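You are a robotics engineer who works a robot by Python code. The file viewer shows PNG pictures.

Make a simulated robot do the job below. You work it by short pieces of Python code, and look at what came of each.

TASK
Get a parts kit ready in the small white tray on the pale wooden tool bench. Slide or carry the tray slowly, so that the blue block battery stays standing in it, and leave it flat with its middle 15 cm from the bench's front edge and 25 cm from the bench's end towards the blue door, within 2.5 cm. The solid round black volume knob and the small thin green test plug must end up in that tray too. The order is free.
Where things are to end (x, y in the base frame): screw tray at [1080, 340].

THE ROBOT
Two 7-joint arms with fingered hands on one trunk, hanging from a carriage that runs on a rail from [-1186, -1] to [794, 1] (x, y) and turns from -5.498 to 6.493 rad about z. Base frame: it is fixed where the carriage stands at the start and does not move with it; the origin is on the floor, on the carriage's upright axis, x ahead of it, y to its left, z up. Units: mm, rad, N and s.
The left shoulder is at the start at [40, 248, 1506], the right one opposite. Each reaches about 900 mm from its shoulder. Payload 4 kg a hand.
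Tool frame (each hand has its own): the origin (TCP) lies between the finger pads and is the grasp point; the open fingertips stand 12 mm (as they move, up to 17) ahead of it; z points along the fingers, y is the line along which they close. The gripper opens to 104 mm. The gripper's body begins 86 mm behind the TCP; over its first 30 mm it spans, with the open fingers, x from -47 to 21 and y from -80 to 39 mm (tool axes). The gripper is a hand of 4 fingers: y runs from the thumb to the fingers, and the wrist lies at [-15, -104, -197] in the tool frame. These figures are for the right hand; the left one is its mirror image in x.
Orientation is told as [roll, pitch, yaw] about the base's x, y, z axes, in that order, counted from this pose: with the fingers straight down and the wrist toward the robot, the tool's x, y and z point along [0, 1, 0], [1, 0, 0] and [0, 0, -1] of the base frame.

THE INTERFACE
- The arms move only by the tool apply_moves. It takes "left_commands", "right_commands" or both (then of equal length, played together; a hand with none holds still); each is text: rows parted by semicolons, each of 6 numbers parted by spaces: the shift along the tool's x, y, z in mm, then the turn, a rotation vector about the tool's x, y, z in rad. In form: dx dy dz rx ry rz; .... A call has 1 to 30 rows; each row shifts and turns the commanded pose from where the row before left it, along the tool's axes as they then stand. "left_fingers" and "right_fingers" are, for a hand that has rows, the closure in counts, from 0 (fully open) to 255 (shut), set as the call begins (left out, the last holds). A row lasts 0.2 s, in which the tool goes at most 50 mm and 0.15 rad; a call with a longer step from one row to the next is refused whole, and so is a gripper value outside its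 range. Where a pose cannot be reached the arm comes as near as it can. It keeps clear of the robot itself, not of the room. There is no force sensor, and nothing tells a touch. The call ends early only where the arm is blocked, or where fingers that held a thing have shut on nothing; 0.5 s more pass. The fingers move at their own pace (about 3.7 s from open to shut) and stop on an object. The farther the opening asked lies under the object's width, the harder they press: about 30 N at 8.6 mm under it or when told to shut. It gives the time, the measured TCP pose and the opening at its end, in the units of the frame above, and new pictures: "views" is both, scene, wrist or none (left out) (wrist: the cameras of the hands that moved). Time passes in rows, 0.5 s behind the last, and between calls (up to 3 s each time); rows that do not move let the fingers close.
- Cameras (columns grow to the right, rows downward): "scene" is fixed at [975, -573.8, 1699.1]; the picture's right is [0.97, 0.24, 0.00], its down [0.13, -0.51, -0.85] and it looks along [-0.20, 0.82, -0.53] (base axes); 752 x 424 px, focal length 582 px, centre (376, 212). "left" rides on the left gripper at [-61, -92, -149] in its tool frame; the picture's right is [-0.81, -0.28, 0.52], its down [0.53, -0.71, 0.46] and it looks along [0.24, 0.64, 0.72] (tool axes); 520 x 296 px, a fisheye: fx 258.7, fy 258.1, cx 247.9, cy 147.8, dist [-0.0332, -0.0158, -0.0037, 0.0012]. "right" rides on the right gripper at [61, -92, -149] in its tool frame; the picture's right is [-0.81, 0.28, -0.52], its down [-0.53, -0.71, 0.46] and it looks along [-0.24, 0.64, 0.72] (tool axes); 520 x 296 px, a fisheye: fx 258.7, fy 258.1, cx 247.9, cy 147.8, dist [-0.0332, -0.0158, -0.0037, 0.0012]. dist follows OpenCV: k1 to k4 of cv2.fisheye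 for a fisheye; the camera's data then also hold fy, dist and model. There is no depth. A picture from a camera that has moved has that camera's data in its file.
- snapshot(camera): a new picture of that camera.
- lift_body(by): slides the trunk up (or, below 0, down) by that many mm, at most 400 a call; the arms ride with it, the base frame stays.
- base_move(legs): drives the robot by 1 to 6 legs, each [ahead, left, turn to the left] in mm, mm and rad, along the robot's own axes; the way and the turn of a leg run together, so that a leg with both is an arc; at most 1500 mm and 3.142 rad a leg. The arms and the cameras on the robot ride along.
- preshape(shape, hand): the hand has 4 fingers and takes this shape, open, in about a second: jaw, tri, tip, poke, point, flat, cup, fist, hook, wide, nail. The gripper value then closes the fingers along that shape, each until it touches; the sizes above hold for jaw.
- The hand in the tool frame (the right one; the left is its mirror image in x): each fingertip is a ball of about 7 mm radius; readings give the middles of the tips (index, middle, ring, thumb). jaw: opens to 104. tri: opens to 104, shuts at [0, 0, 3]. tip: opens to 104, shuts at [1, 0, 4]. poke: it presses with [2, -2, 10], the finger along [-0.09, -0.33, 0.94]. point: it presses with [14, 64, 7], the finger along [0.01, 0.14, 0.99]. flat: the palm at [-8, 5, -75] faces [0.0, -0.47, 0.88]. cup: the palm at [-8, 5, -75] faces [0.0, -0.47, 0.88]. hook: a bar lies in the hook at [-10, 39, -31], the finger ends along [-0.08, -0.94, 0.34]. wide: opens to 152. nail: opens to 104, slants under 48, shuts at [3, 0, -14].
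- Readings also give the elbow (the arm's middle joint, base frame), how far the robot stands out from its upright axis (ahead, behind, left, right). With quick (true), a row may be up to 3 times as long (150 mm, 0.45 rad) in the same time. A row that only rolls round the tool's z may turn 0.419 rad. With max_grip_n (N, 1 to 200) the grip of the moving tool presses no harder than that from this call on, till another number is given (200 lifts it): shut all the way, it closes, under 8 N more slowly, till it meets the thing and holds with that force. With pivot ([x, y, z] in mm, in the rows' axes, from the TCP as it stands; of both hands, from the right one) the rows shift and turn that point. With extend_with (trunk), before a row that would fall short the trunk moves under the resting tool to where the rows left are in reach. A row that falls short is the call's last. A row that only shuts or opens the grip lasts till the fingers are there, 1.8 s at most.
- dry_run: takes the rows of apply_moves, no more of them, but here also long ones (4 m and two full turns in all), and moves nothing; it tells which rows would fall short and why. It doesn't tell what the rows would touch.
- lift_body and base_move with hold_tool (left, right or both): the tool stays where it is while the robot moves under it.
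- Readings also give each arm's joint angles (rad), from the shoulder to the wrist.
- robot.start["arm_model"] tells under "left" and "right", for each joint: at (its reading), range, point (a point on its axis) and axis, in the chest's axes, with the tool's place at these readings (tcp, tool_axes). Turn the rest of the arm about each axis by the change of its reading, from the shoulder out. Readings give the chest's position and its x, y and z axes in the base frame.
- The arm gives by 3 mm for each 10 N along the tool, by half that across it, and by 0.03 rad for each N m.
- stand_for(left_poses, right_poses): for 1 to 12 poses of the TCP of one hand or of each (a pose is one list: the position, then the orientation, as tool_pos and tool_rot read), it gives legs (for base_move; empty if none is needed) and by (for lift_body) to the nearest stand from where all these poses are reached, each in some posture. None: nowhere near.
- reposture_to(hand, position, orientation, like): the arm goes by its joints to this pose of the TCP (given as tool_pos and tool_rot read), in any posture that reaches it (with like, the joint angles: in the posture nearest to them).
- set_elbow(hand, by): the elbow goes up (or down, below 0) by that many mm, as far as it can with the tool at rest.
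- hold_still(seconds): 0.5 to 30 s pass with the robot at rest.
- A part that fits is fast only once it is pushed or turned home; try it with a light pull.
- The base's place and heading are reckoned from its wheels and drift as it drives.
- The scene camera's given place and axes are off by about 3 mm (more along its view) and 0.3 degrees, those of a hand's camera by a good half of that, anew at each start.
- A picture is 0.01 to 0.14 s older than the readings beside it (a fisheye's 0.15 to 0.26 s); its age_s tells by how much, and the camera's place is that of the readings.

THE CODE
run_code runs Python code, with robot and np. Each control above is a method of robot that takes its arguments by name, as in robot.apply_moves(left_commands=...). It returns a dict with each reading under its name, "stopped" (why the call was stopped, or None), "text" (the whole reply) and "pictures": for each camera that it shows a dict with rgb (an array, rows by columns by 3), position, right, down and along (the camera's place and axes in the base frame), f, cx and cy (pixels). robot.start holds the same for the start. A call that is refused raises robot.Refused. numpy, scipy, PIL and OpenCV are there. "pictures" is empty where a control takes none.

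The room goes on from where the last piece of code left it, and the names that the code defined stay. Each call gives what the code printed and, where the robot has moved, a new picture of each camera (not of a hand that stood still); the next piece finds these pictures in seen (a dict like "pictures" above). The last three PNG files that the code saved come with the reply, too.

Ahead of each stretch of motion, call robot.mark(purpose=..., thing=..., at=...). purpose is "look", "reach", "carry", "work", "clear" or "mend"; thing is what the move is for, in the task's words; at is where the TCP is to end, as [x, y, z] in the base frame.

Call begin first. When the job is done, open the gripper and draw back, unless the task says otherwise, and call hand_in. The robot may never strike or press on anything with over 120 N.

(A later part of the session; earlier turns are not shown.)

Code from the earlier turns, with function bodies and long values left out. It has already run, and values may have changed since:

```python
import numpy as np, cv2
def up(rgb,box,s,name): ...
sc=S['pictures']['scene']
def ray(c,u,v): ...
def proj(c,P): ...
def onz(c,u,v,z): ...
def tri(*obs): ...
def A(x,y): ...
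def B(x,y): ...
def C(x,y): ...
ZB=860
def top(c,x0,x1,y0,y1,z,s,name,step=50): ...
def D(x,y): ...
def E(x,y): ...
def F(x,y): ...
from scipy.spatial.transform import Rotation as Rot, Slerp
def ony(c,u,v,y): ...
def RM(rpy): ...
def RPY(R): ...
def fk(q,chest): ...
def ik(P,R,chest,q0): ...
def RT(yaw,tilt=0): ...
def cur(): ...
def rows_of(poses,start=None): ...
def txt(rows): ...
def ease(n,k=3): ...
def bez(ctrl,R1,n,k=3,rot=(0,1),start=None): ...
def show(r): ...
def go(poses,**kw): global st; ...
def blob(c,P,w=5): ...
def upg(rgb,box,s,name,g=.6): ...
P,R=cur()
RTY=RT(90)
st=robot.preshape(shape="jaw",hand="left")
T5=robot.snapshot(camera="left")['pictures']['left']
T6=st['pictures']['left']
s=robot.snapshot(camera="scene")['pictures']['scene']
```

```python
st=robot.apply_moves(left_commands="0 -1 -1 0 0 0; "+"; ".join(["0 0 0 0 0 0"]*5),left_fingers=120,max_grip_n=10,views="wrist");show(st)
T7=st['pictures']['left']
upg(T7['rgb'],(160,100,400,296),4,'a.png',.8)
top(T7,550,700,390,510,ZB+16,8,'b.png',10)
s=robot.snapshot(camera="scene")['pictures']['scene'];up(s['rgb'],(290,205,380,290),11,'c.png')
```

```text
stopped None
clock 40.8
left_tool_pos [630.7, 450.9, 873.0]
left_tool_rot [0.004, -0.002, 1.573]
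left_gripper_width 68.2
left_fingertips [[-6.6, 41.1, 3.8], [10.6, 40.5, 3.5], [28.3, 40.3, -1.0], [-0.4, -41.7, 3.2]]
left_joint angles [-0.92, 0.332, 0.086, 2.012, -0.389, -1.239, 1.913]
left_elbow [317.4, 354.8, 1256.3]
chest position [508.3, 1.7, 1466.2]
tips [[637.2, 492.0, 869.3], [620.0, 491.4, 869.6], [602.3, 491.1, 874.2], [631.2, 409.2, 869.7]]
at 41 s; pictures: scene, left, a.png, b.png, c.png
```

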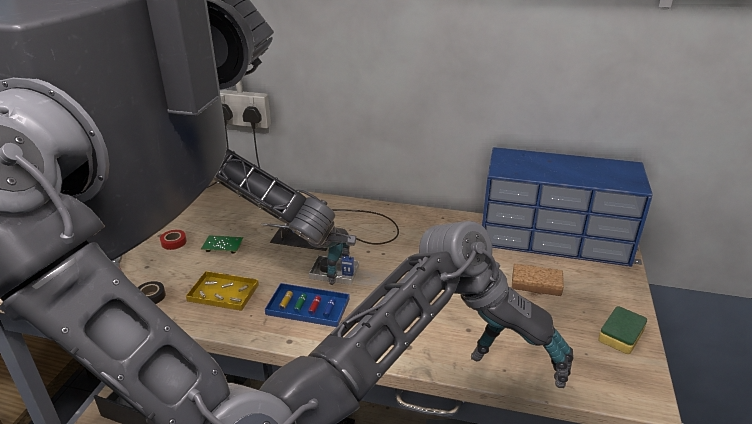

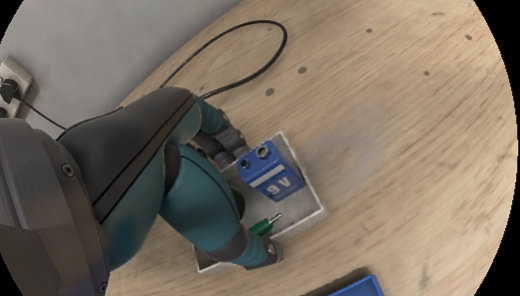

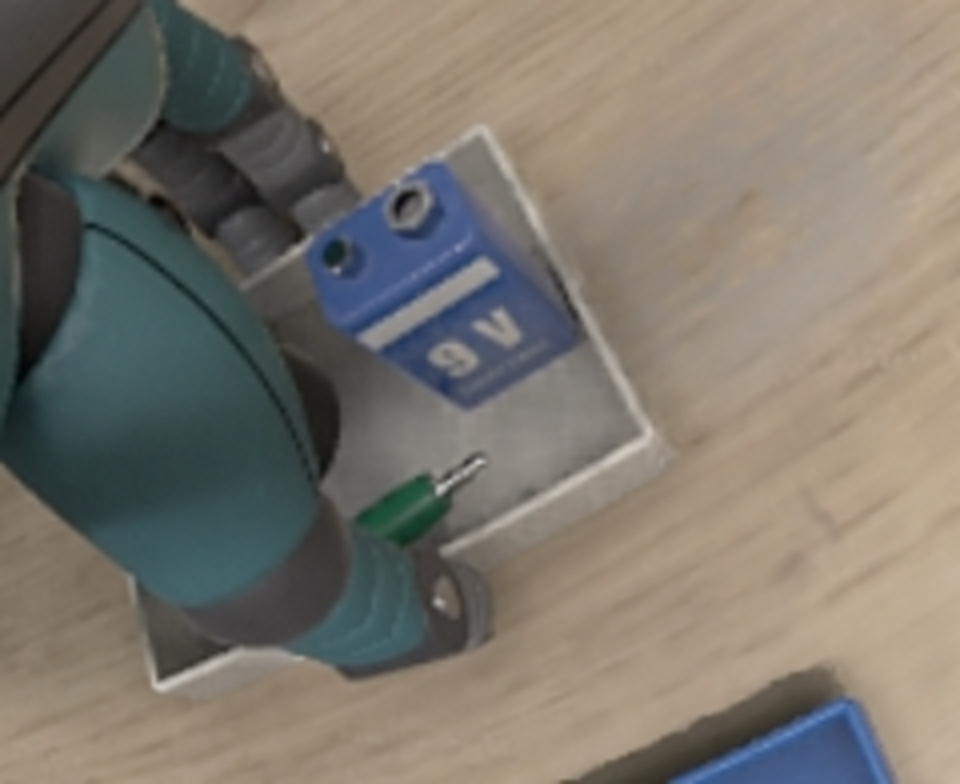

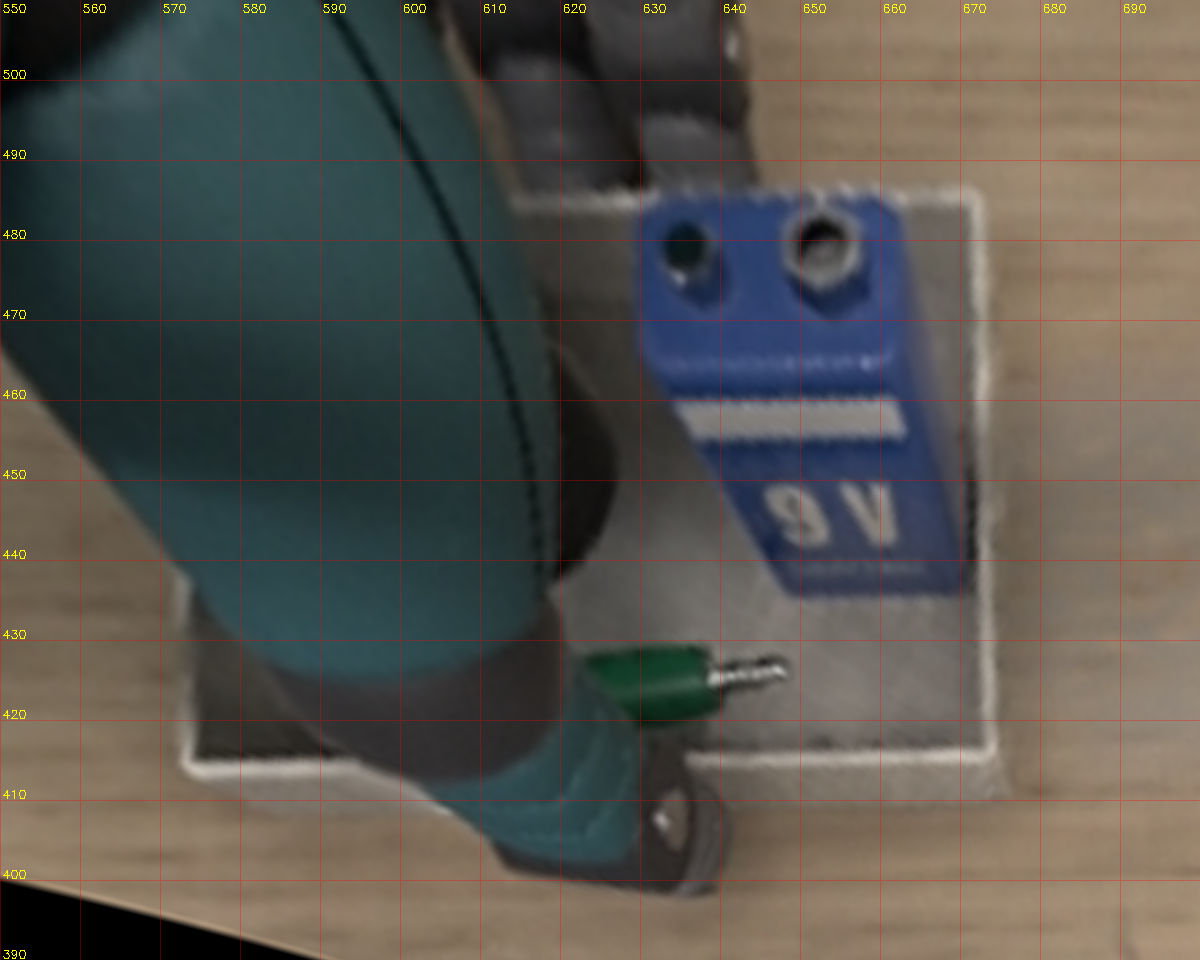

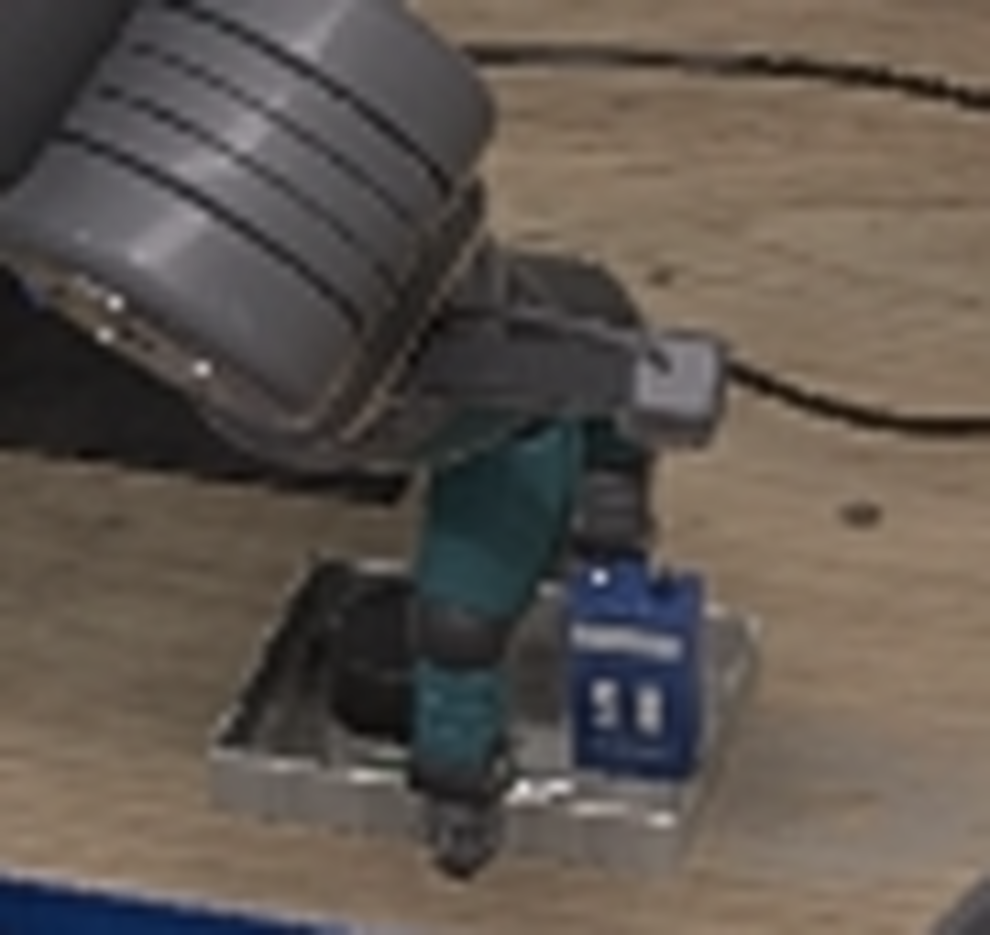

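```python
Pt,Rt=cur()
robot.mark(purpose="carry",thing="small white tray",at=[1089,336,873])
go(bez([Pt+[0,0,7]],Rt,4,k=2),views="wrist")
T8=st['pictures']['left']
upg(T8['rgb'],(160,100,400,296),4,'a.png',.8)
P,R=cur()
path=bez([[800,440,P[2]],[1089.3,335.8,P[2]]],Rot.from_euler('z',-1,degrees=True).as_matrix()@R,30,k=6)
rw=rows_of(path);print(np.linalg.norm(rw[:,:3],axis=1).round(1))
print(robot.dry_run(left_commands=txt(rw))['text'])
s=robot.snapshot(camera="scene")['pictures']['scene'];up(s['rgb'],(290,205,380,290),11,'c.png')
```

```text
stopped None
clock 41.9
left_tool_pos [631.6, 452.4, 880.5]
left_tool_rot [0.004, -0.002, 1.573]
left_gripper_width 68.3
left_fingertips [[-6.6, 41.1, 3.8], [10.6, 40.5, 3.5], [28.3, 40.3, -1.0], [-0.4, -41.7, 3.2]]
left_joint angles [-0.934, 0.332, 0.098, 2.04, -0.382, -1.251, 1.902]
left_elbow [316.2, 354.1, 1259.2]
chest position [508.3, 1.7, 1466.2]
tips [[638.1, 493.5, 876.8], [620.9, 492.9, 877.1], [603.2, 492.6, 881.7], [632.1, 410.7, 877.2]]
[ 2.3  5.5  8.7 12.  15.2 18.4 19.4 19.4 19.4 19.4 19.4 19.4 19.4 19.4
 19.4 19.4 19.4 19.4 19.4 19.4 19.4 19.4 19.4 19.4 18.4 15.2 12.   8.7
  5.5  2.3]
every row is in reach
left fingertips at the last pose, as now bent (base frame): [[1095.0, 374.0, 878.0], [1078.0, 374.0, 878.0], [1061.0, 374.0, 882.0], [1088.0, 291.0, 879.0]]
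at 42 s; pictures: scene, left, a.png, c.png
```

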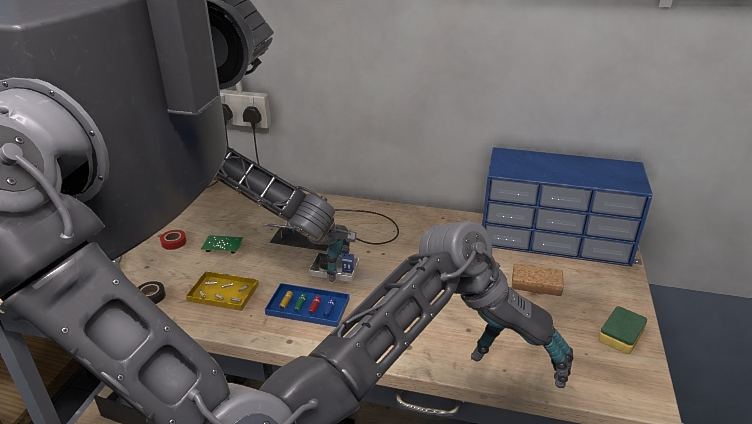

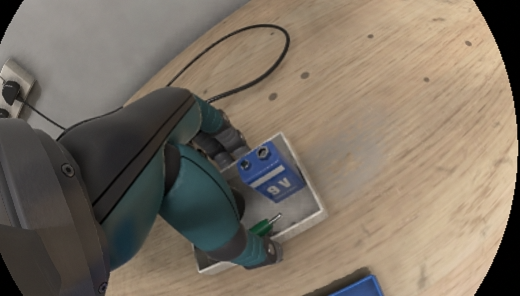

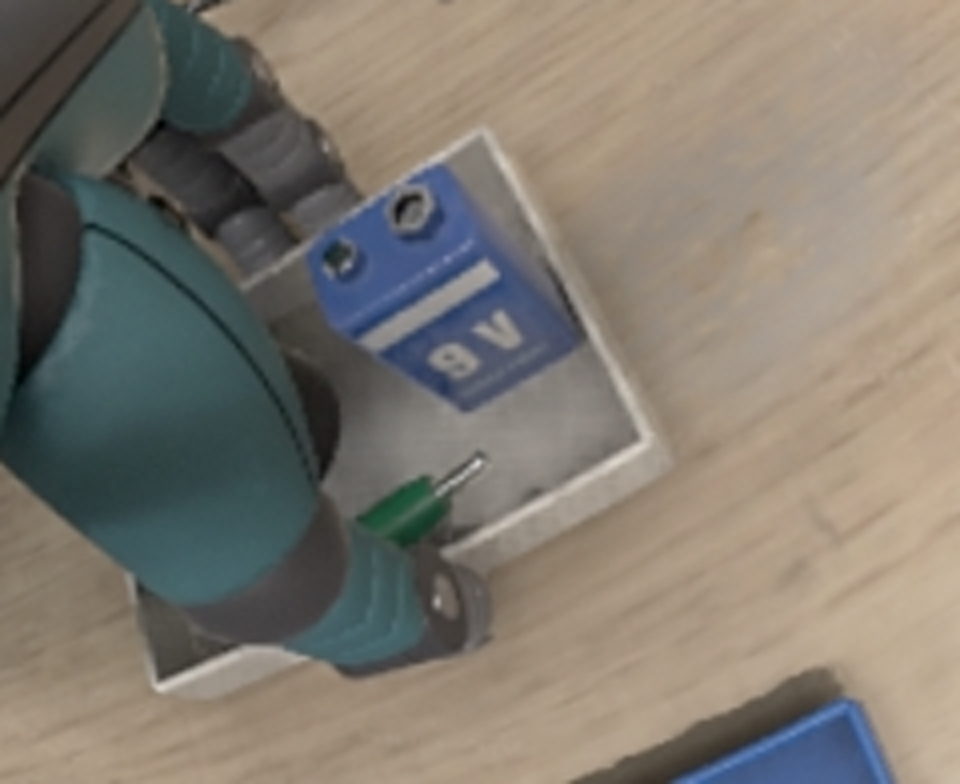

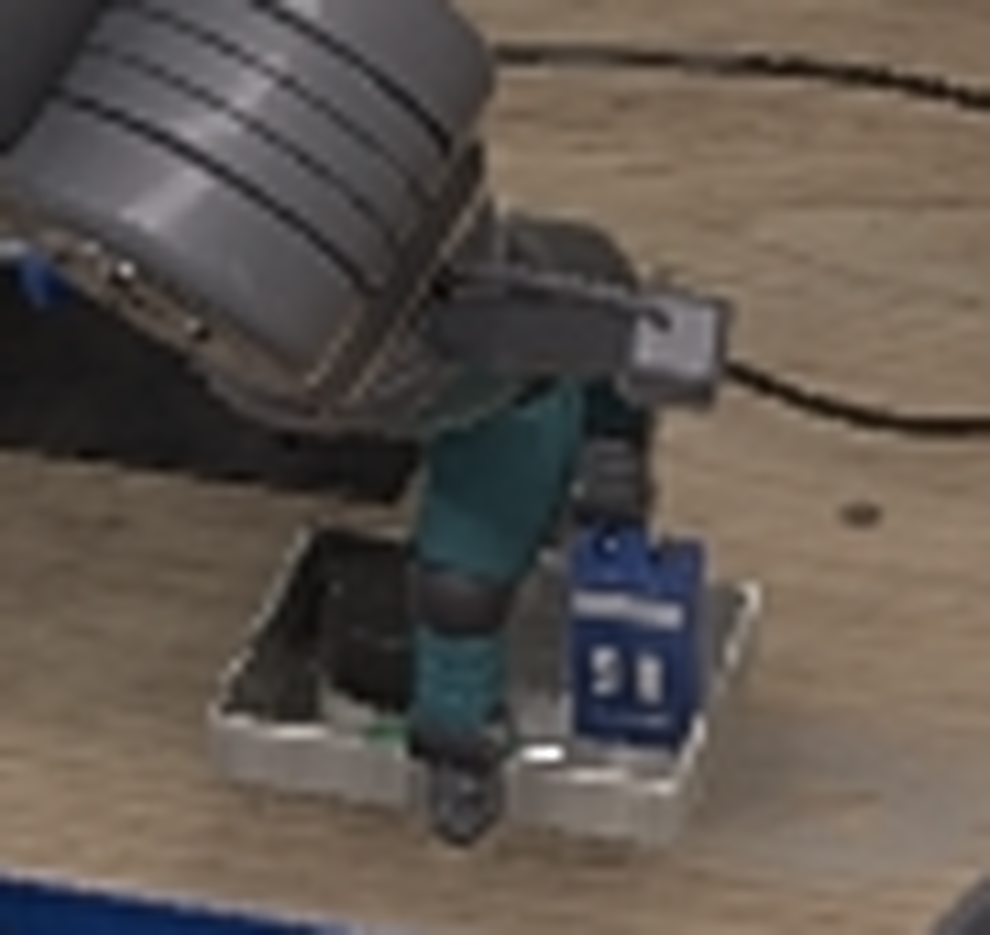

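```python
robot.mark(purpose="carry",thing="small white tray",at=[1089,336,873])
path=bez([[800,441,P[2]],[1089.8,338.3,P[2]-.5]],Rot.from_euler('z',-.7,degrees=True).as_matrix()@R,30,k=6)
go(path,views="both")
T9=st['pictures']['left']
upg(T9['rgb'],(160,100,400,296),4,'a.png',.8)
top(T9,1000,1160,270,400,ZB+16+7,8,'b.png',10)
print(onz(*blob(T9,[1181,320,860],8),860),onz(*blob(T9,[1183,446,860],6),860))
up(st['pictures']['scene']['rgb'],(480,280,600,400),8,'c.png')
```

```text
stopped None
clock 48.4
left_tool_pos [1089.9, 336.4, 882.4]
left_tool_rot [0.0, 0.003, 1.555]
left_gripper_width 68.3
left_fingertips [[-6.6, 41.1, 3.8], [10.6, 40.5, 3.5], [28.3, 40.3, -1.0], [-0.4, -41.7, 3.2]]
left_joint angles [0.593, 0.093, -0.356, 0.712, -0.365, -1.408, 1.864]
left_elbow [747.2, 270.4, 1211.0]
chest position [508.3, 1.7, 1466.0]
tips [[1097.1, 377.4, 878.5], [1079.9, 377.1, 878.8], [1062.2, 377.1, 883.3], [1089.6, 294.7, 879.3]]
[1179.70077974  319.84994803  860.        ] [1181.78768751  446.28385711  860.        ]
at 48 s; pictures: scene, left, a.png, b.png, c.png
```

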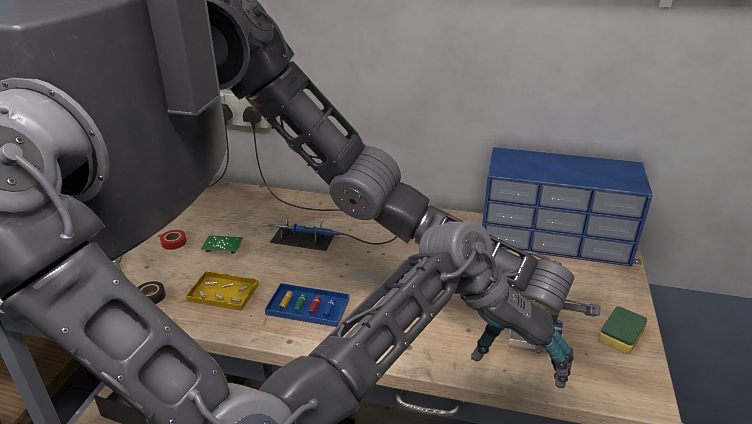

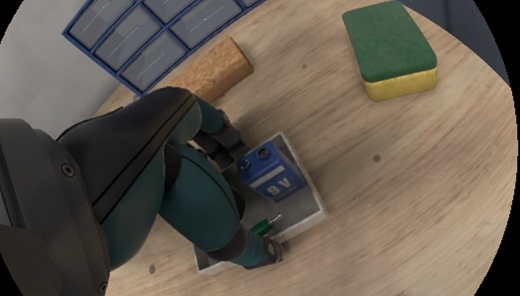

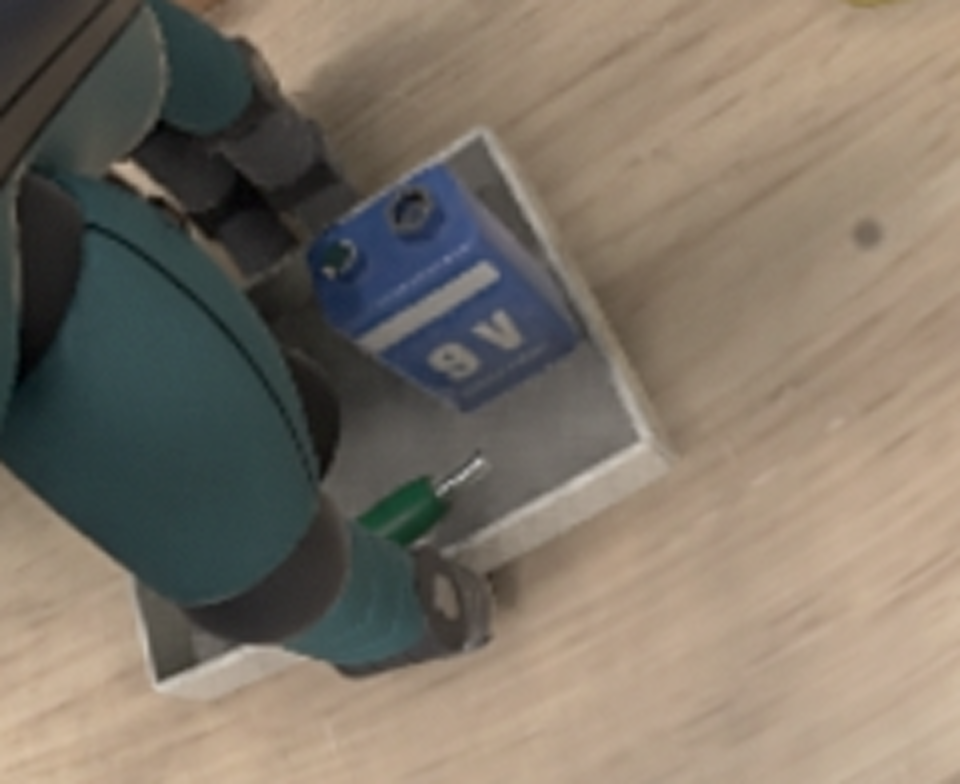

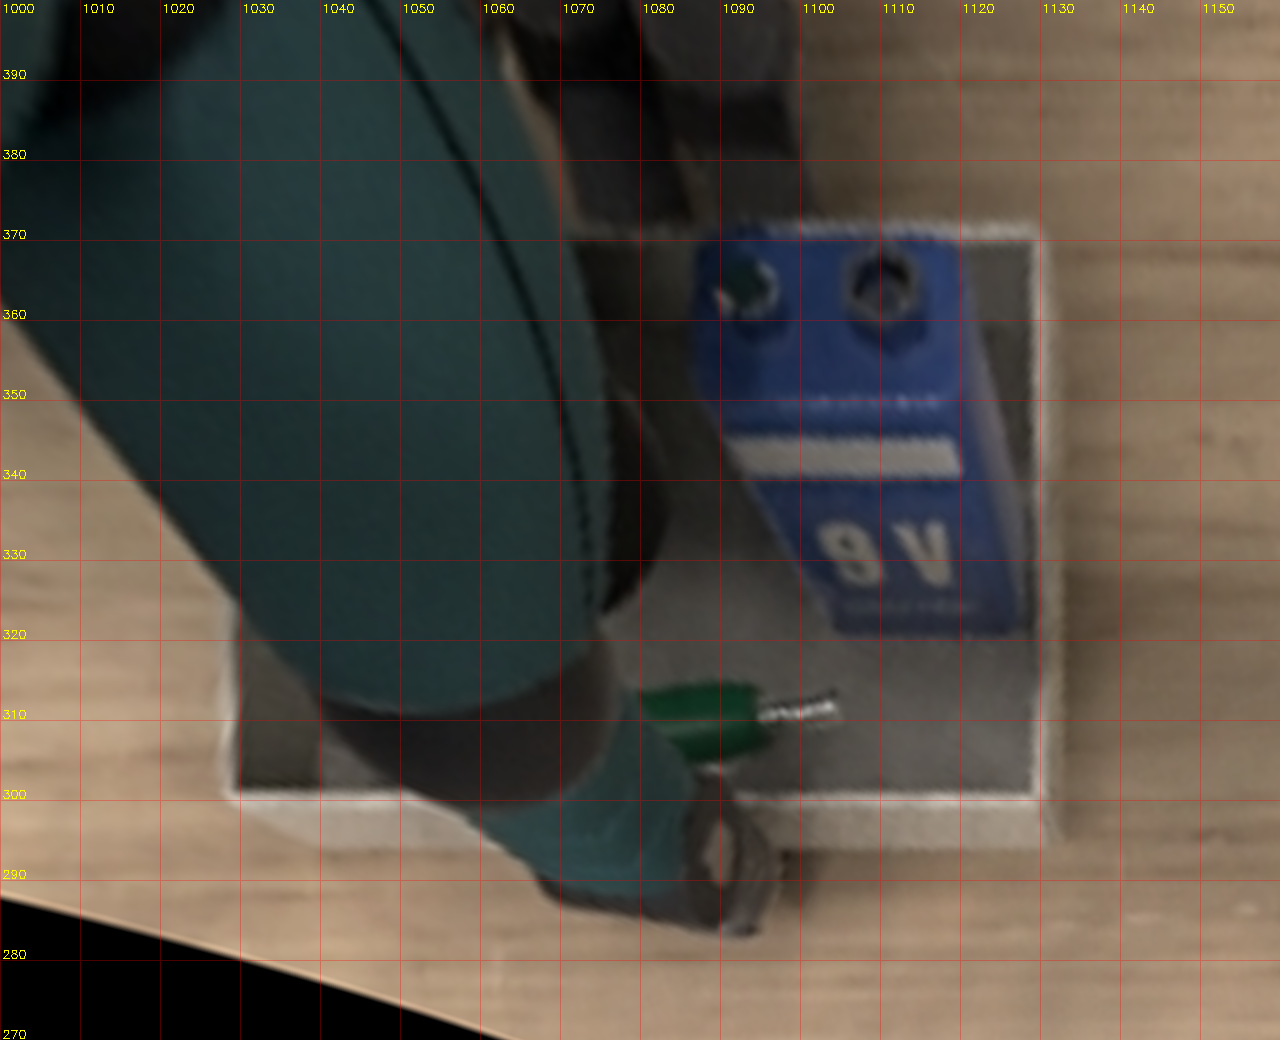

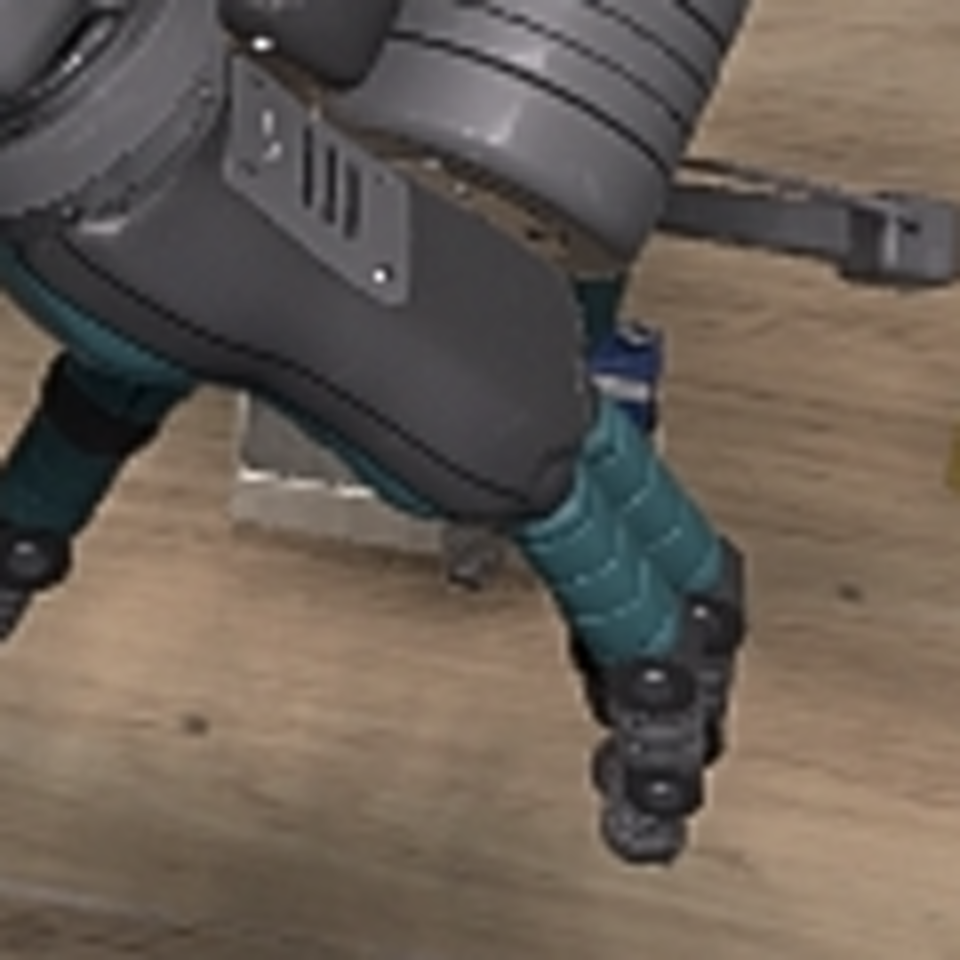

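```python
P,R=cur()
robot.mark(purpose="carry",thing="small white tray",at=[1090,336,873])
go(bez([P+[0,0,-9.3]],R,6),views="wrist")
T10=st['pictures']['left']
upg(T10['rgb'],(160,100,400,296),4,'a.png',.8)
top(T10,1000,1160,270,400,ZB+16,8,'b.png',10)
print(onz(*blob(T10,[1181,320,860],8),860),onz(*blob(T10,[948.6,332.5,860],8),860),onz(*blob(sc,[1181,320,860],3),860),onz(*blob(sc,[948.6,332.5,860],4),860))
up(robot.snapshot(camera="scene")['pictures']['scene']['rgb'],(480,280,600,400),8,'c.png')
```

```text
stopped None
clock 50.1
left_tool_pos [1088.9, 334.4, 873.2]
left_tool_rot [0.0, 0.003, 1.555]
left_gripper_width 68.3
left_fingertips [[-6.0, 40.1, 4.2], [10.6, 40.5, 3.5], [28.3, 40.3, -1.0], [-0.4, -41.7, 3.2]]
left_joint angles [0.611, 0.082, -0.358, 0.653, -0.37, -1.374, 1.881]
left_elbow [752.4, 271.8, 1214.8]
chest position [508.2, 1.7, 1466.0]
tips [[1095.5, 374.4, 868.9], [1078.9, 375.1, 869.6], [1061.2, 375.1, 874.1], [1088.6, 292.7, 870.1]]
[1180.18901625  318.67633194  860.        ] [948.02715966 330.52248995 860.        ] [1179.65223667  319.89771693  860.        ] [948.89781534 331.81722214 860.        ]
at 50 s; pictures: scene, left, a.png, b.png, c.png
```

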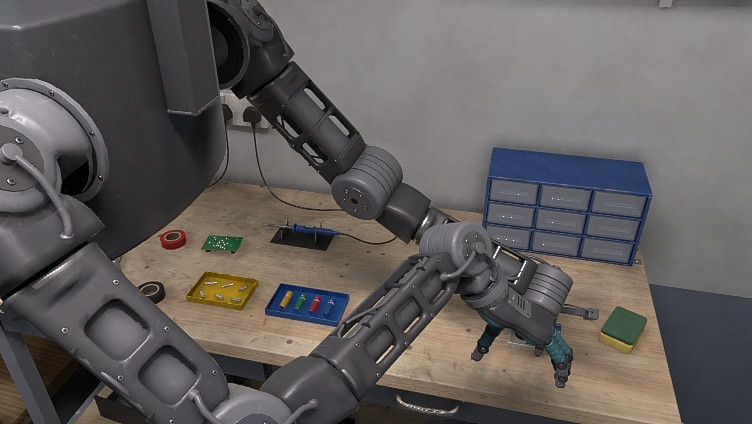

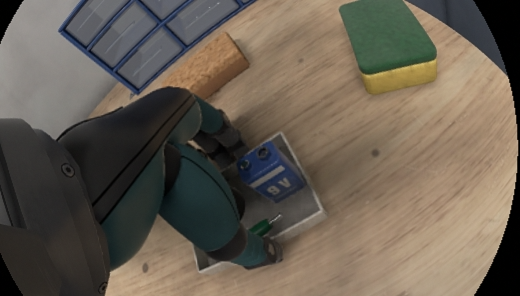

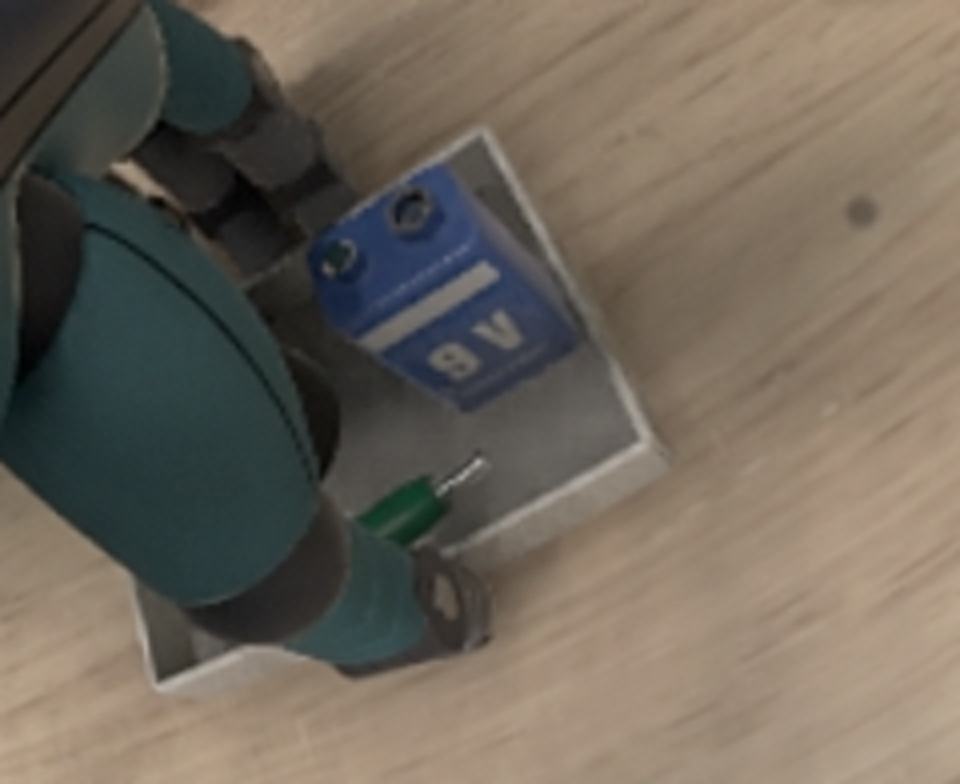

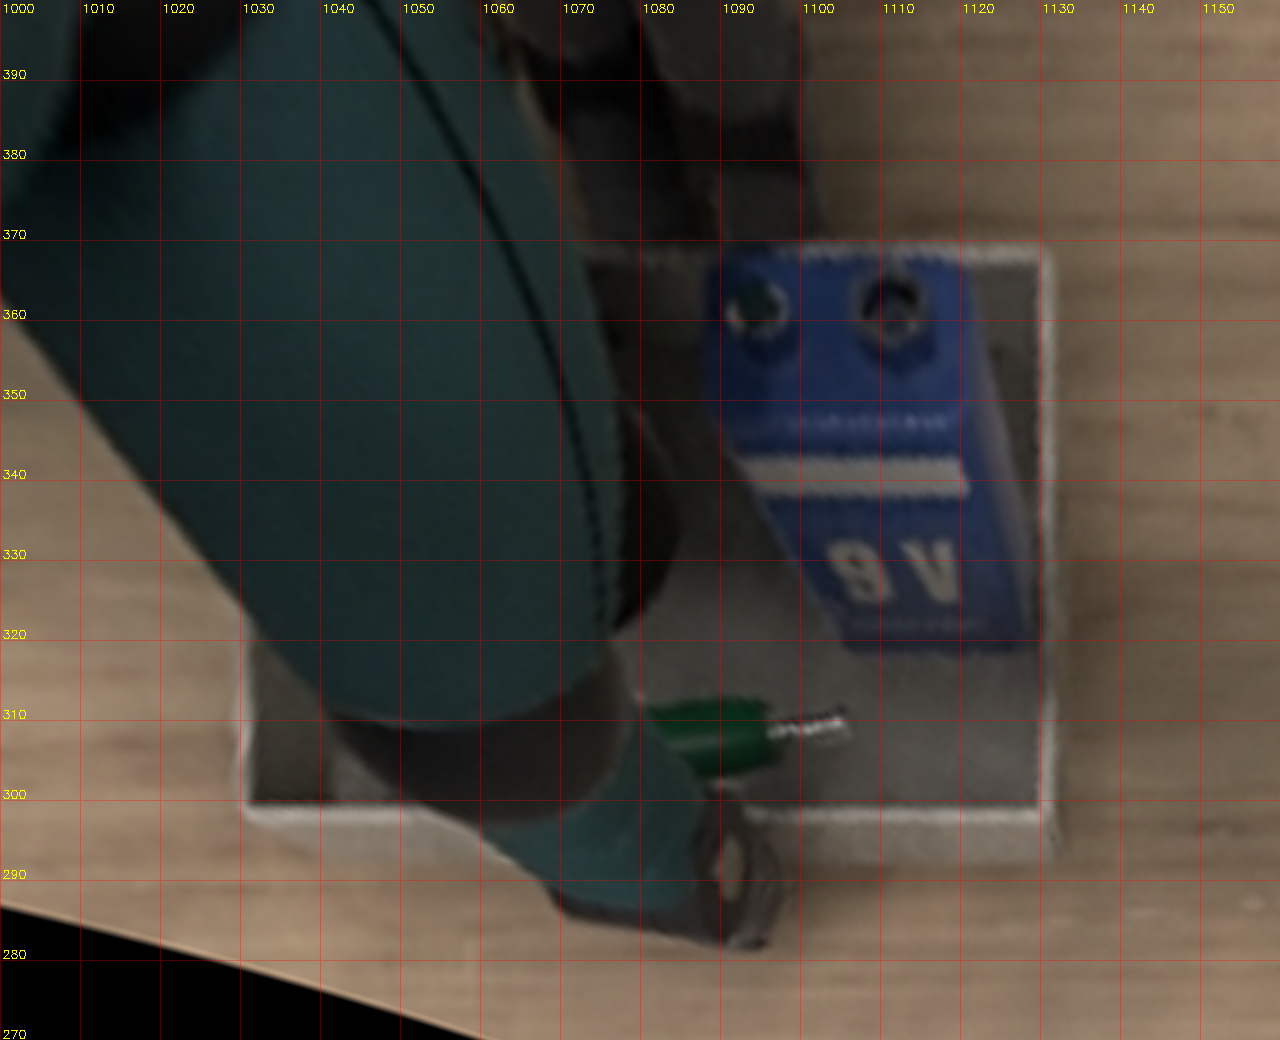

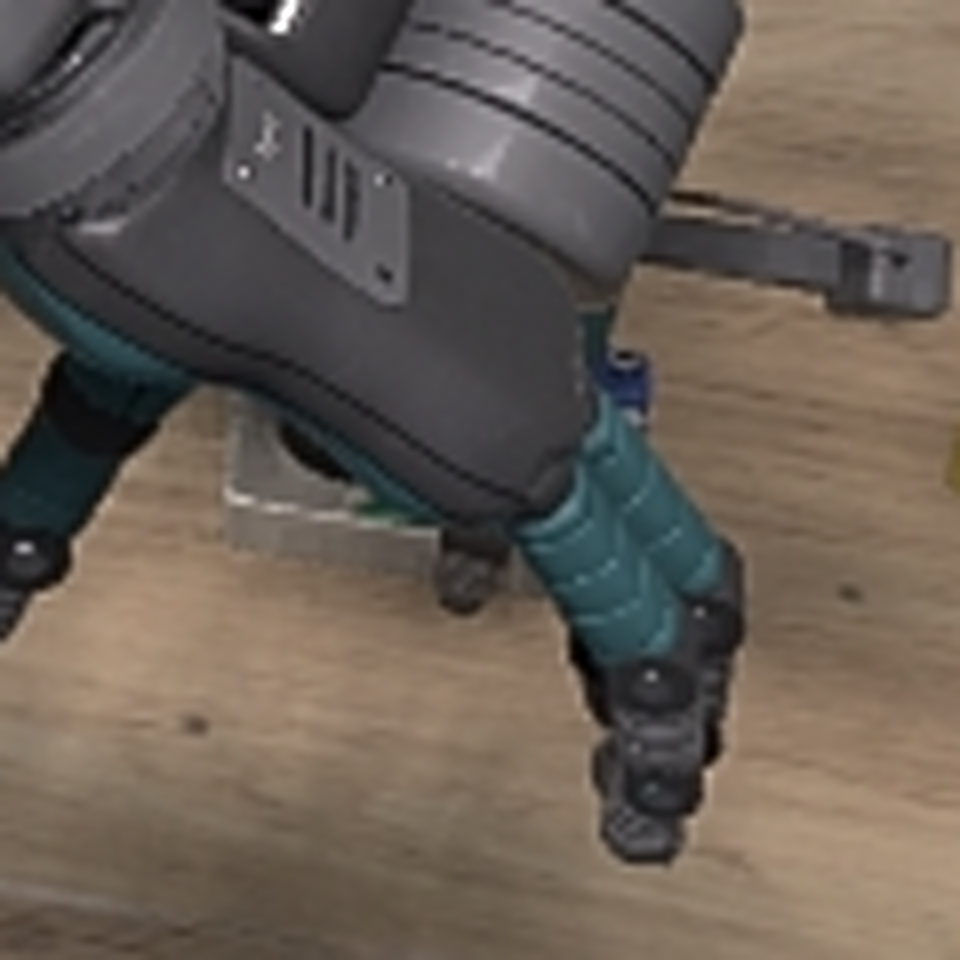

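```python
P,R=cur()
robot.mark(purpose="clear",thing="small white tray",at=[1050,350,1030])
path=[(P,R)]*4+bez([P+[0,0,110],[1050,350,1030]],R,9)
d=robot.dry_run(left_commands=txt(rows_of(path)))['text'];print(d)
if 'every row is in reach' in d:
    go(path,left_fingers=0,views="wrist")
    T11=robot.snapshot(camera="left")['pictures']['left']
    RF=robot.snapshot(camera="right")['pictures']['right']
    SF=robot.snapshot(camera="scene")['pictures']['scene']
    top(T11,1000,1160,270,400,ZB+16,8,'a.png',10)
    up(RF['rgb'],(0,0,220,200),5,'b.png')
    up(np.concatenate([sc['rgb'][130:400],SF['rgb'][130:400]]),(0,0,752,540),2,'c.png')
```

```text
every row is in reach
left fingertips at the last pose, as now bent (base frame): [[1057.0, 390.0, 1025.0], [1040.0, 391.0, 1025.0], [1023.0, 392.0, 1029.0], [1050.0, 308.0, 1026.0]]
stopped None
clock 54.4
left_tool_pos [1050.3, 350.2, 1030.1]
left_tool_rot [-0.001, 0.003, 1.557]
left_gripper_width 98.3
left_fingertips [[-5.8, 57.0, 3.6], [11.3, 58.8, 3.6], [28.1, 59.9, 0.4], [-0.2, -58.8, 1.5]]
left_joint angles [0.396, 0.246, -0.295, 1.459, -0.318, -1.871, 1.635]
left_elbow [691.9, 318.7, 1187.5]
chest position [508.4, 1.7, 1466.0]
tips [[1056.9, 407.1, 1026.3], [1039.8, 409.1, 1026.3], [1023.0, 410.5, 1029.5], [1049.7, 291.4, 1028.8]]
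at 54 s; pictures: scene, left, a.png, b.png, c.png
```

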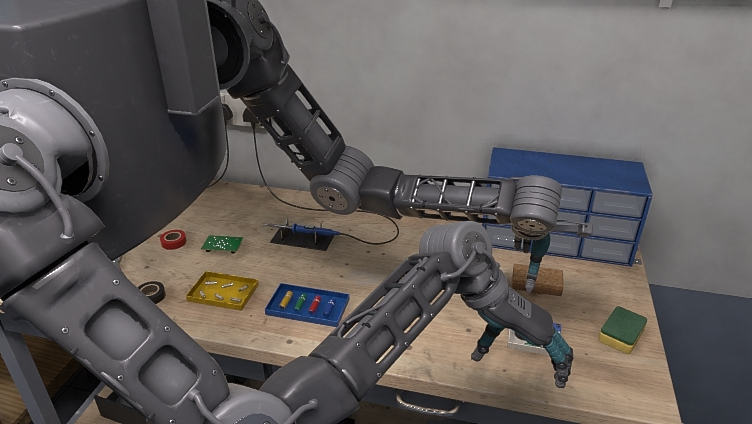

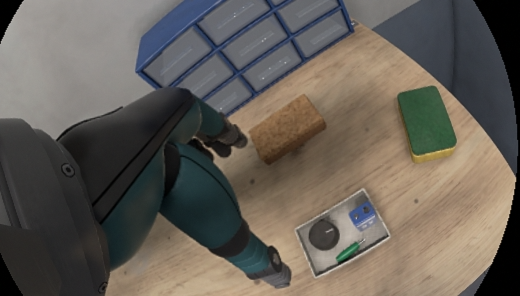

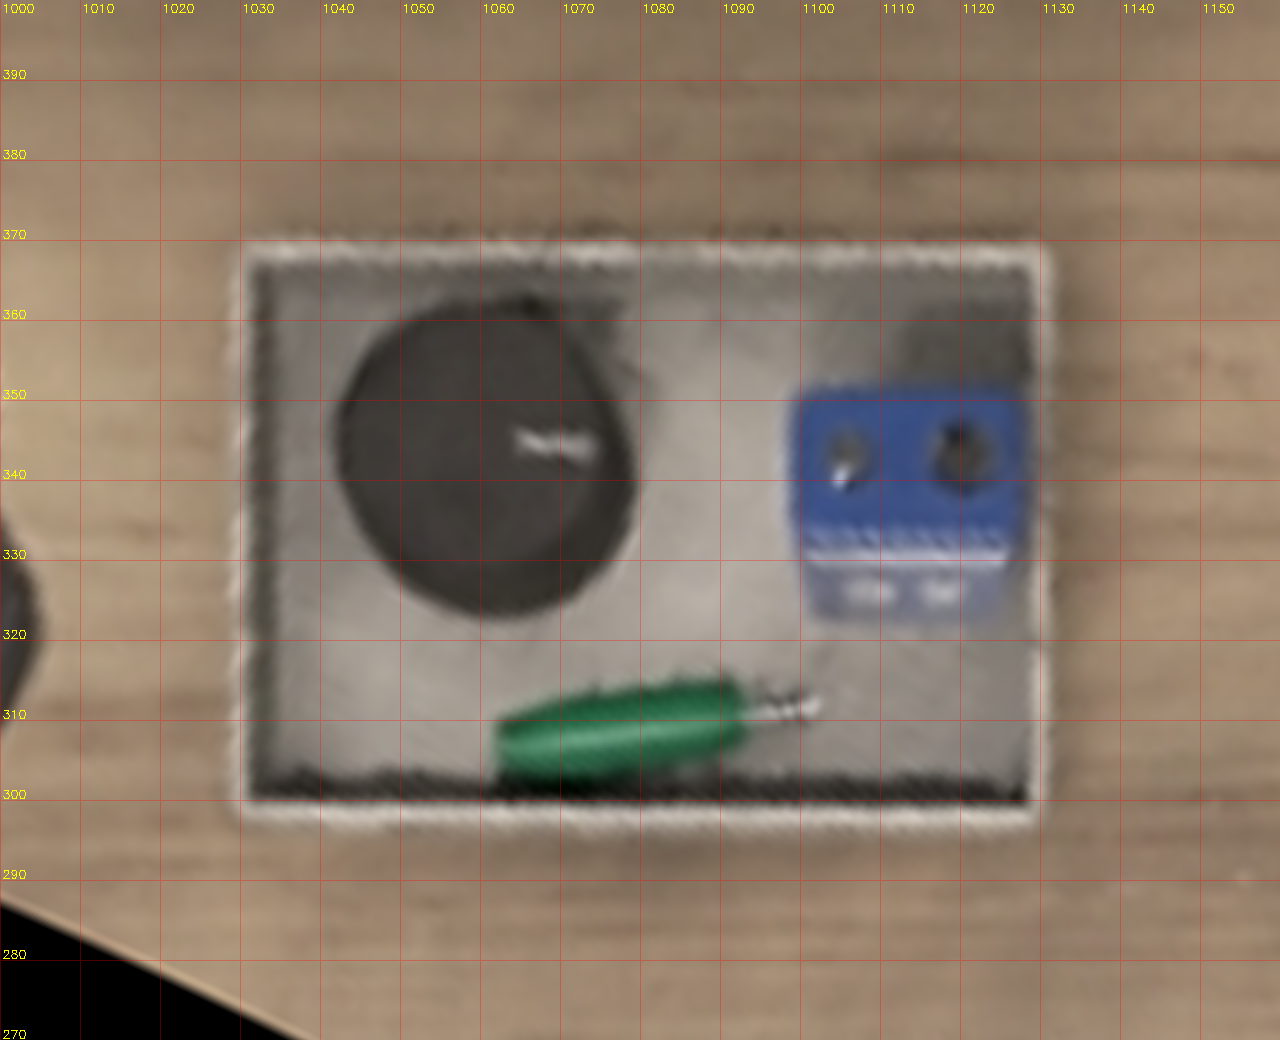

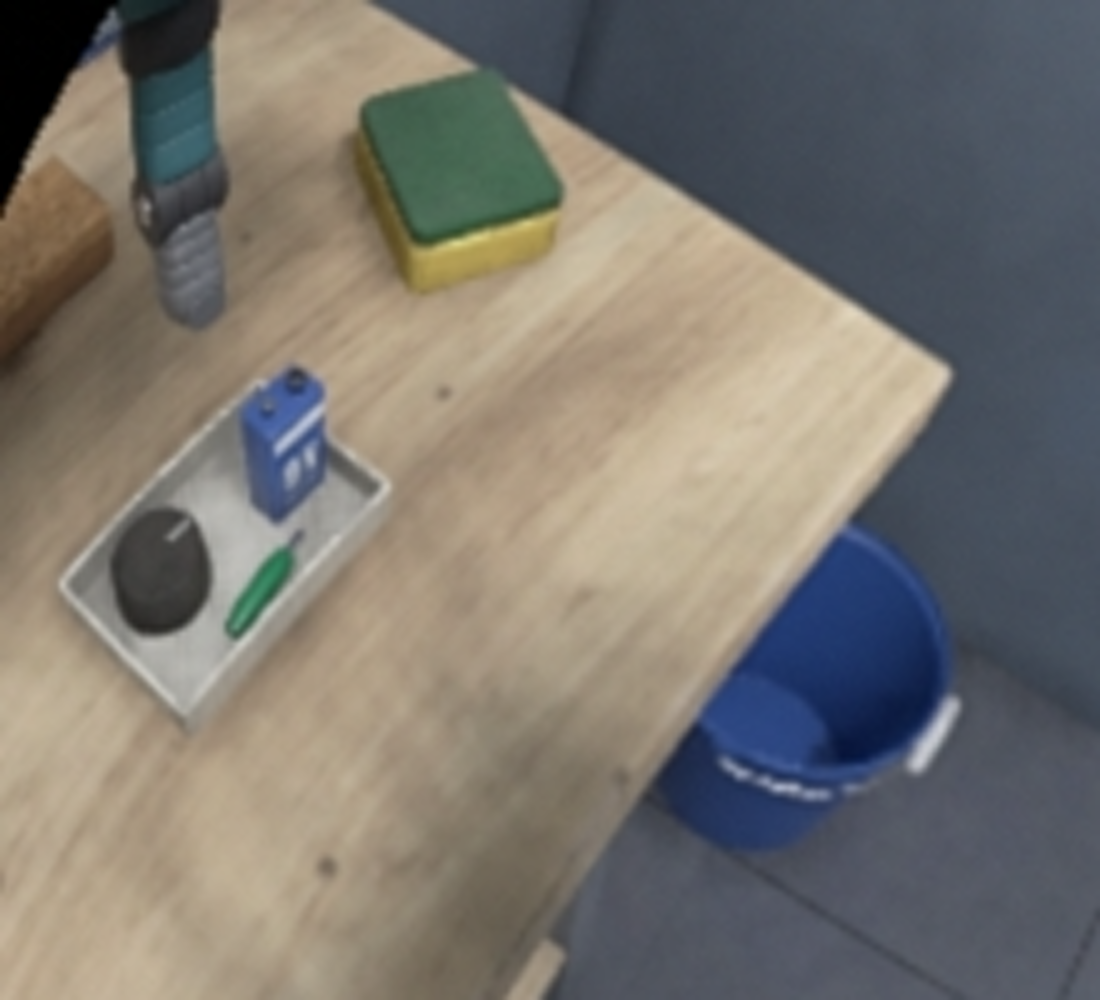

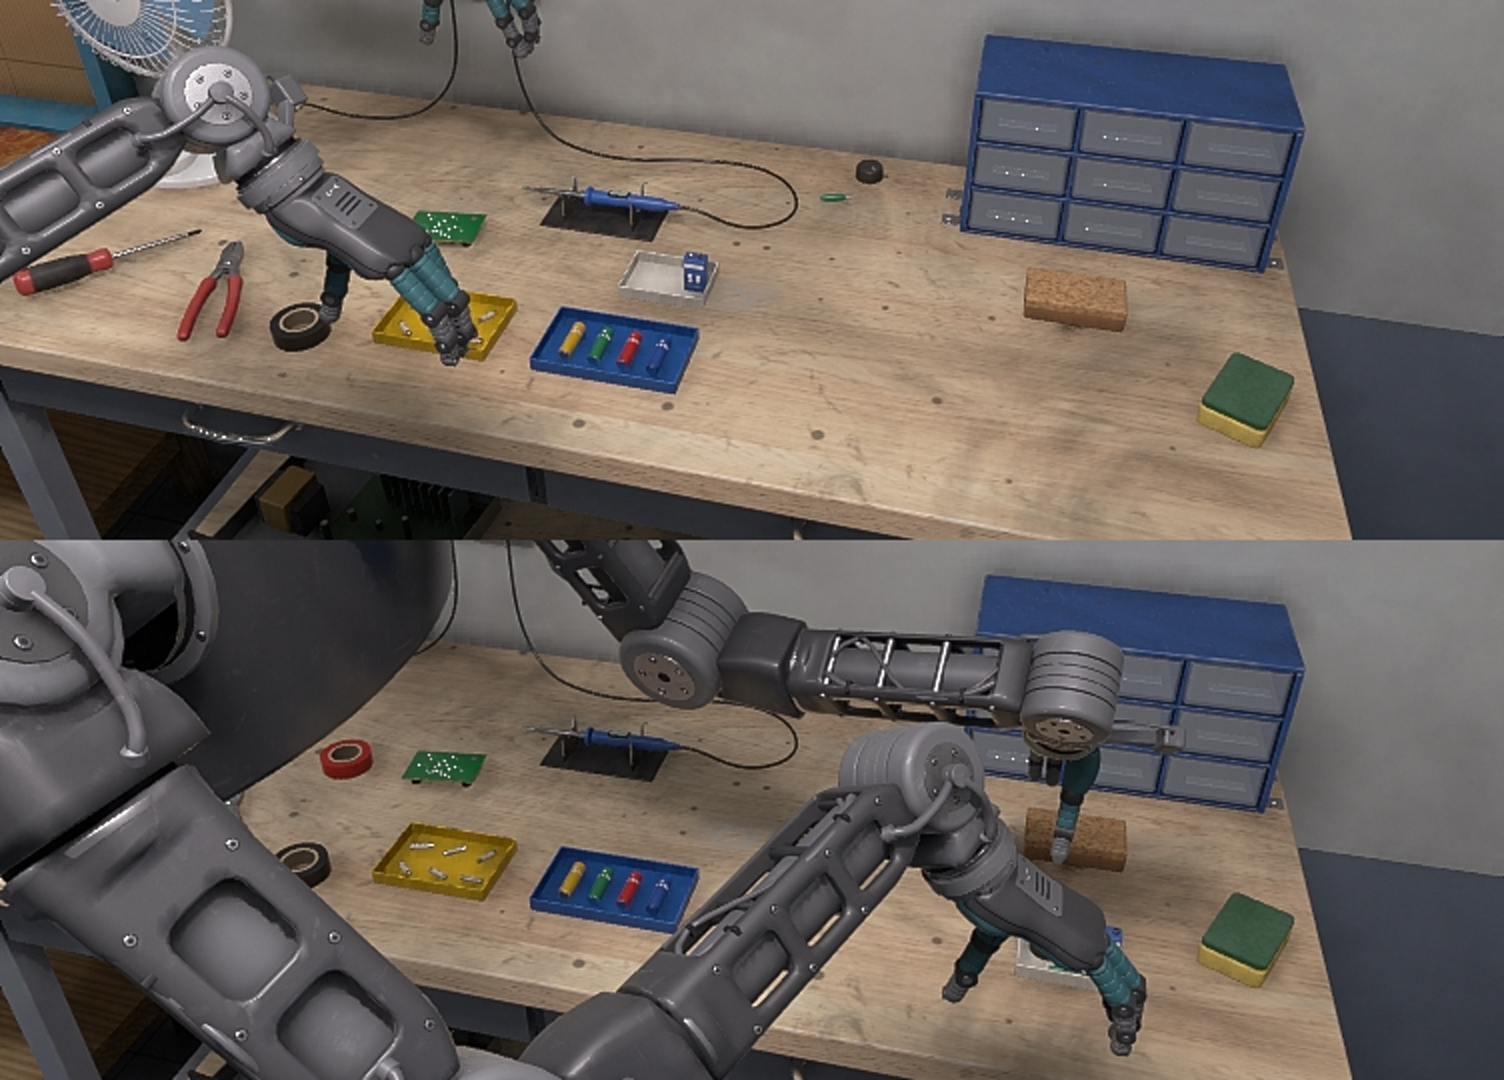

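Request:
hand_in()

```text
Handed in.
```

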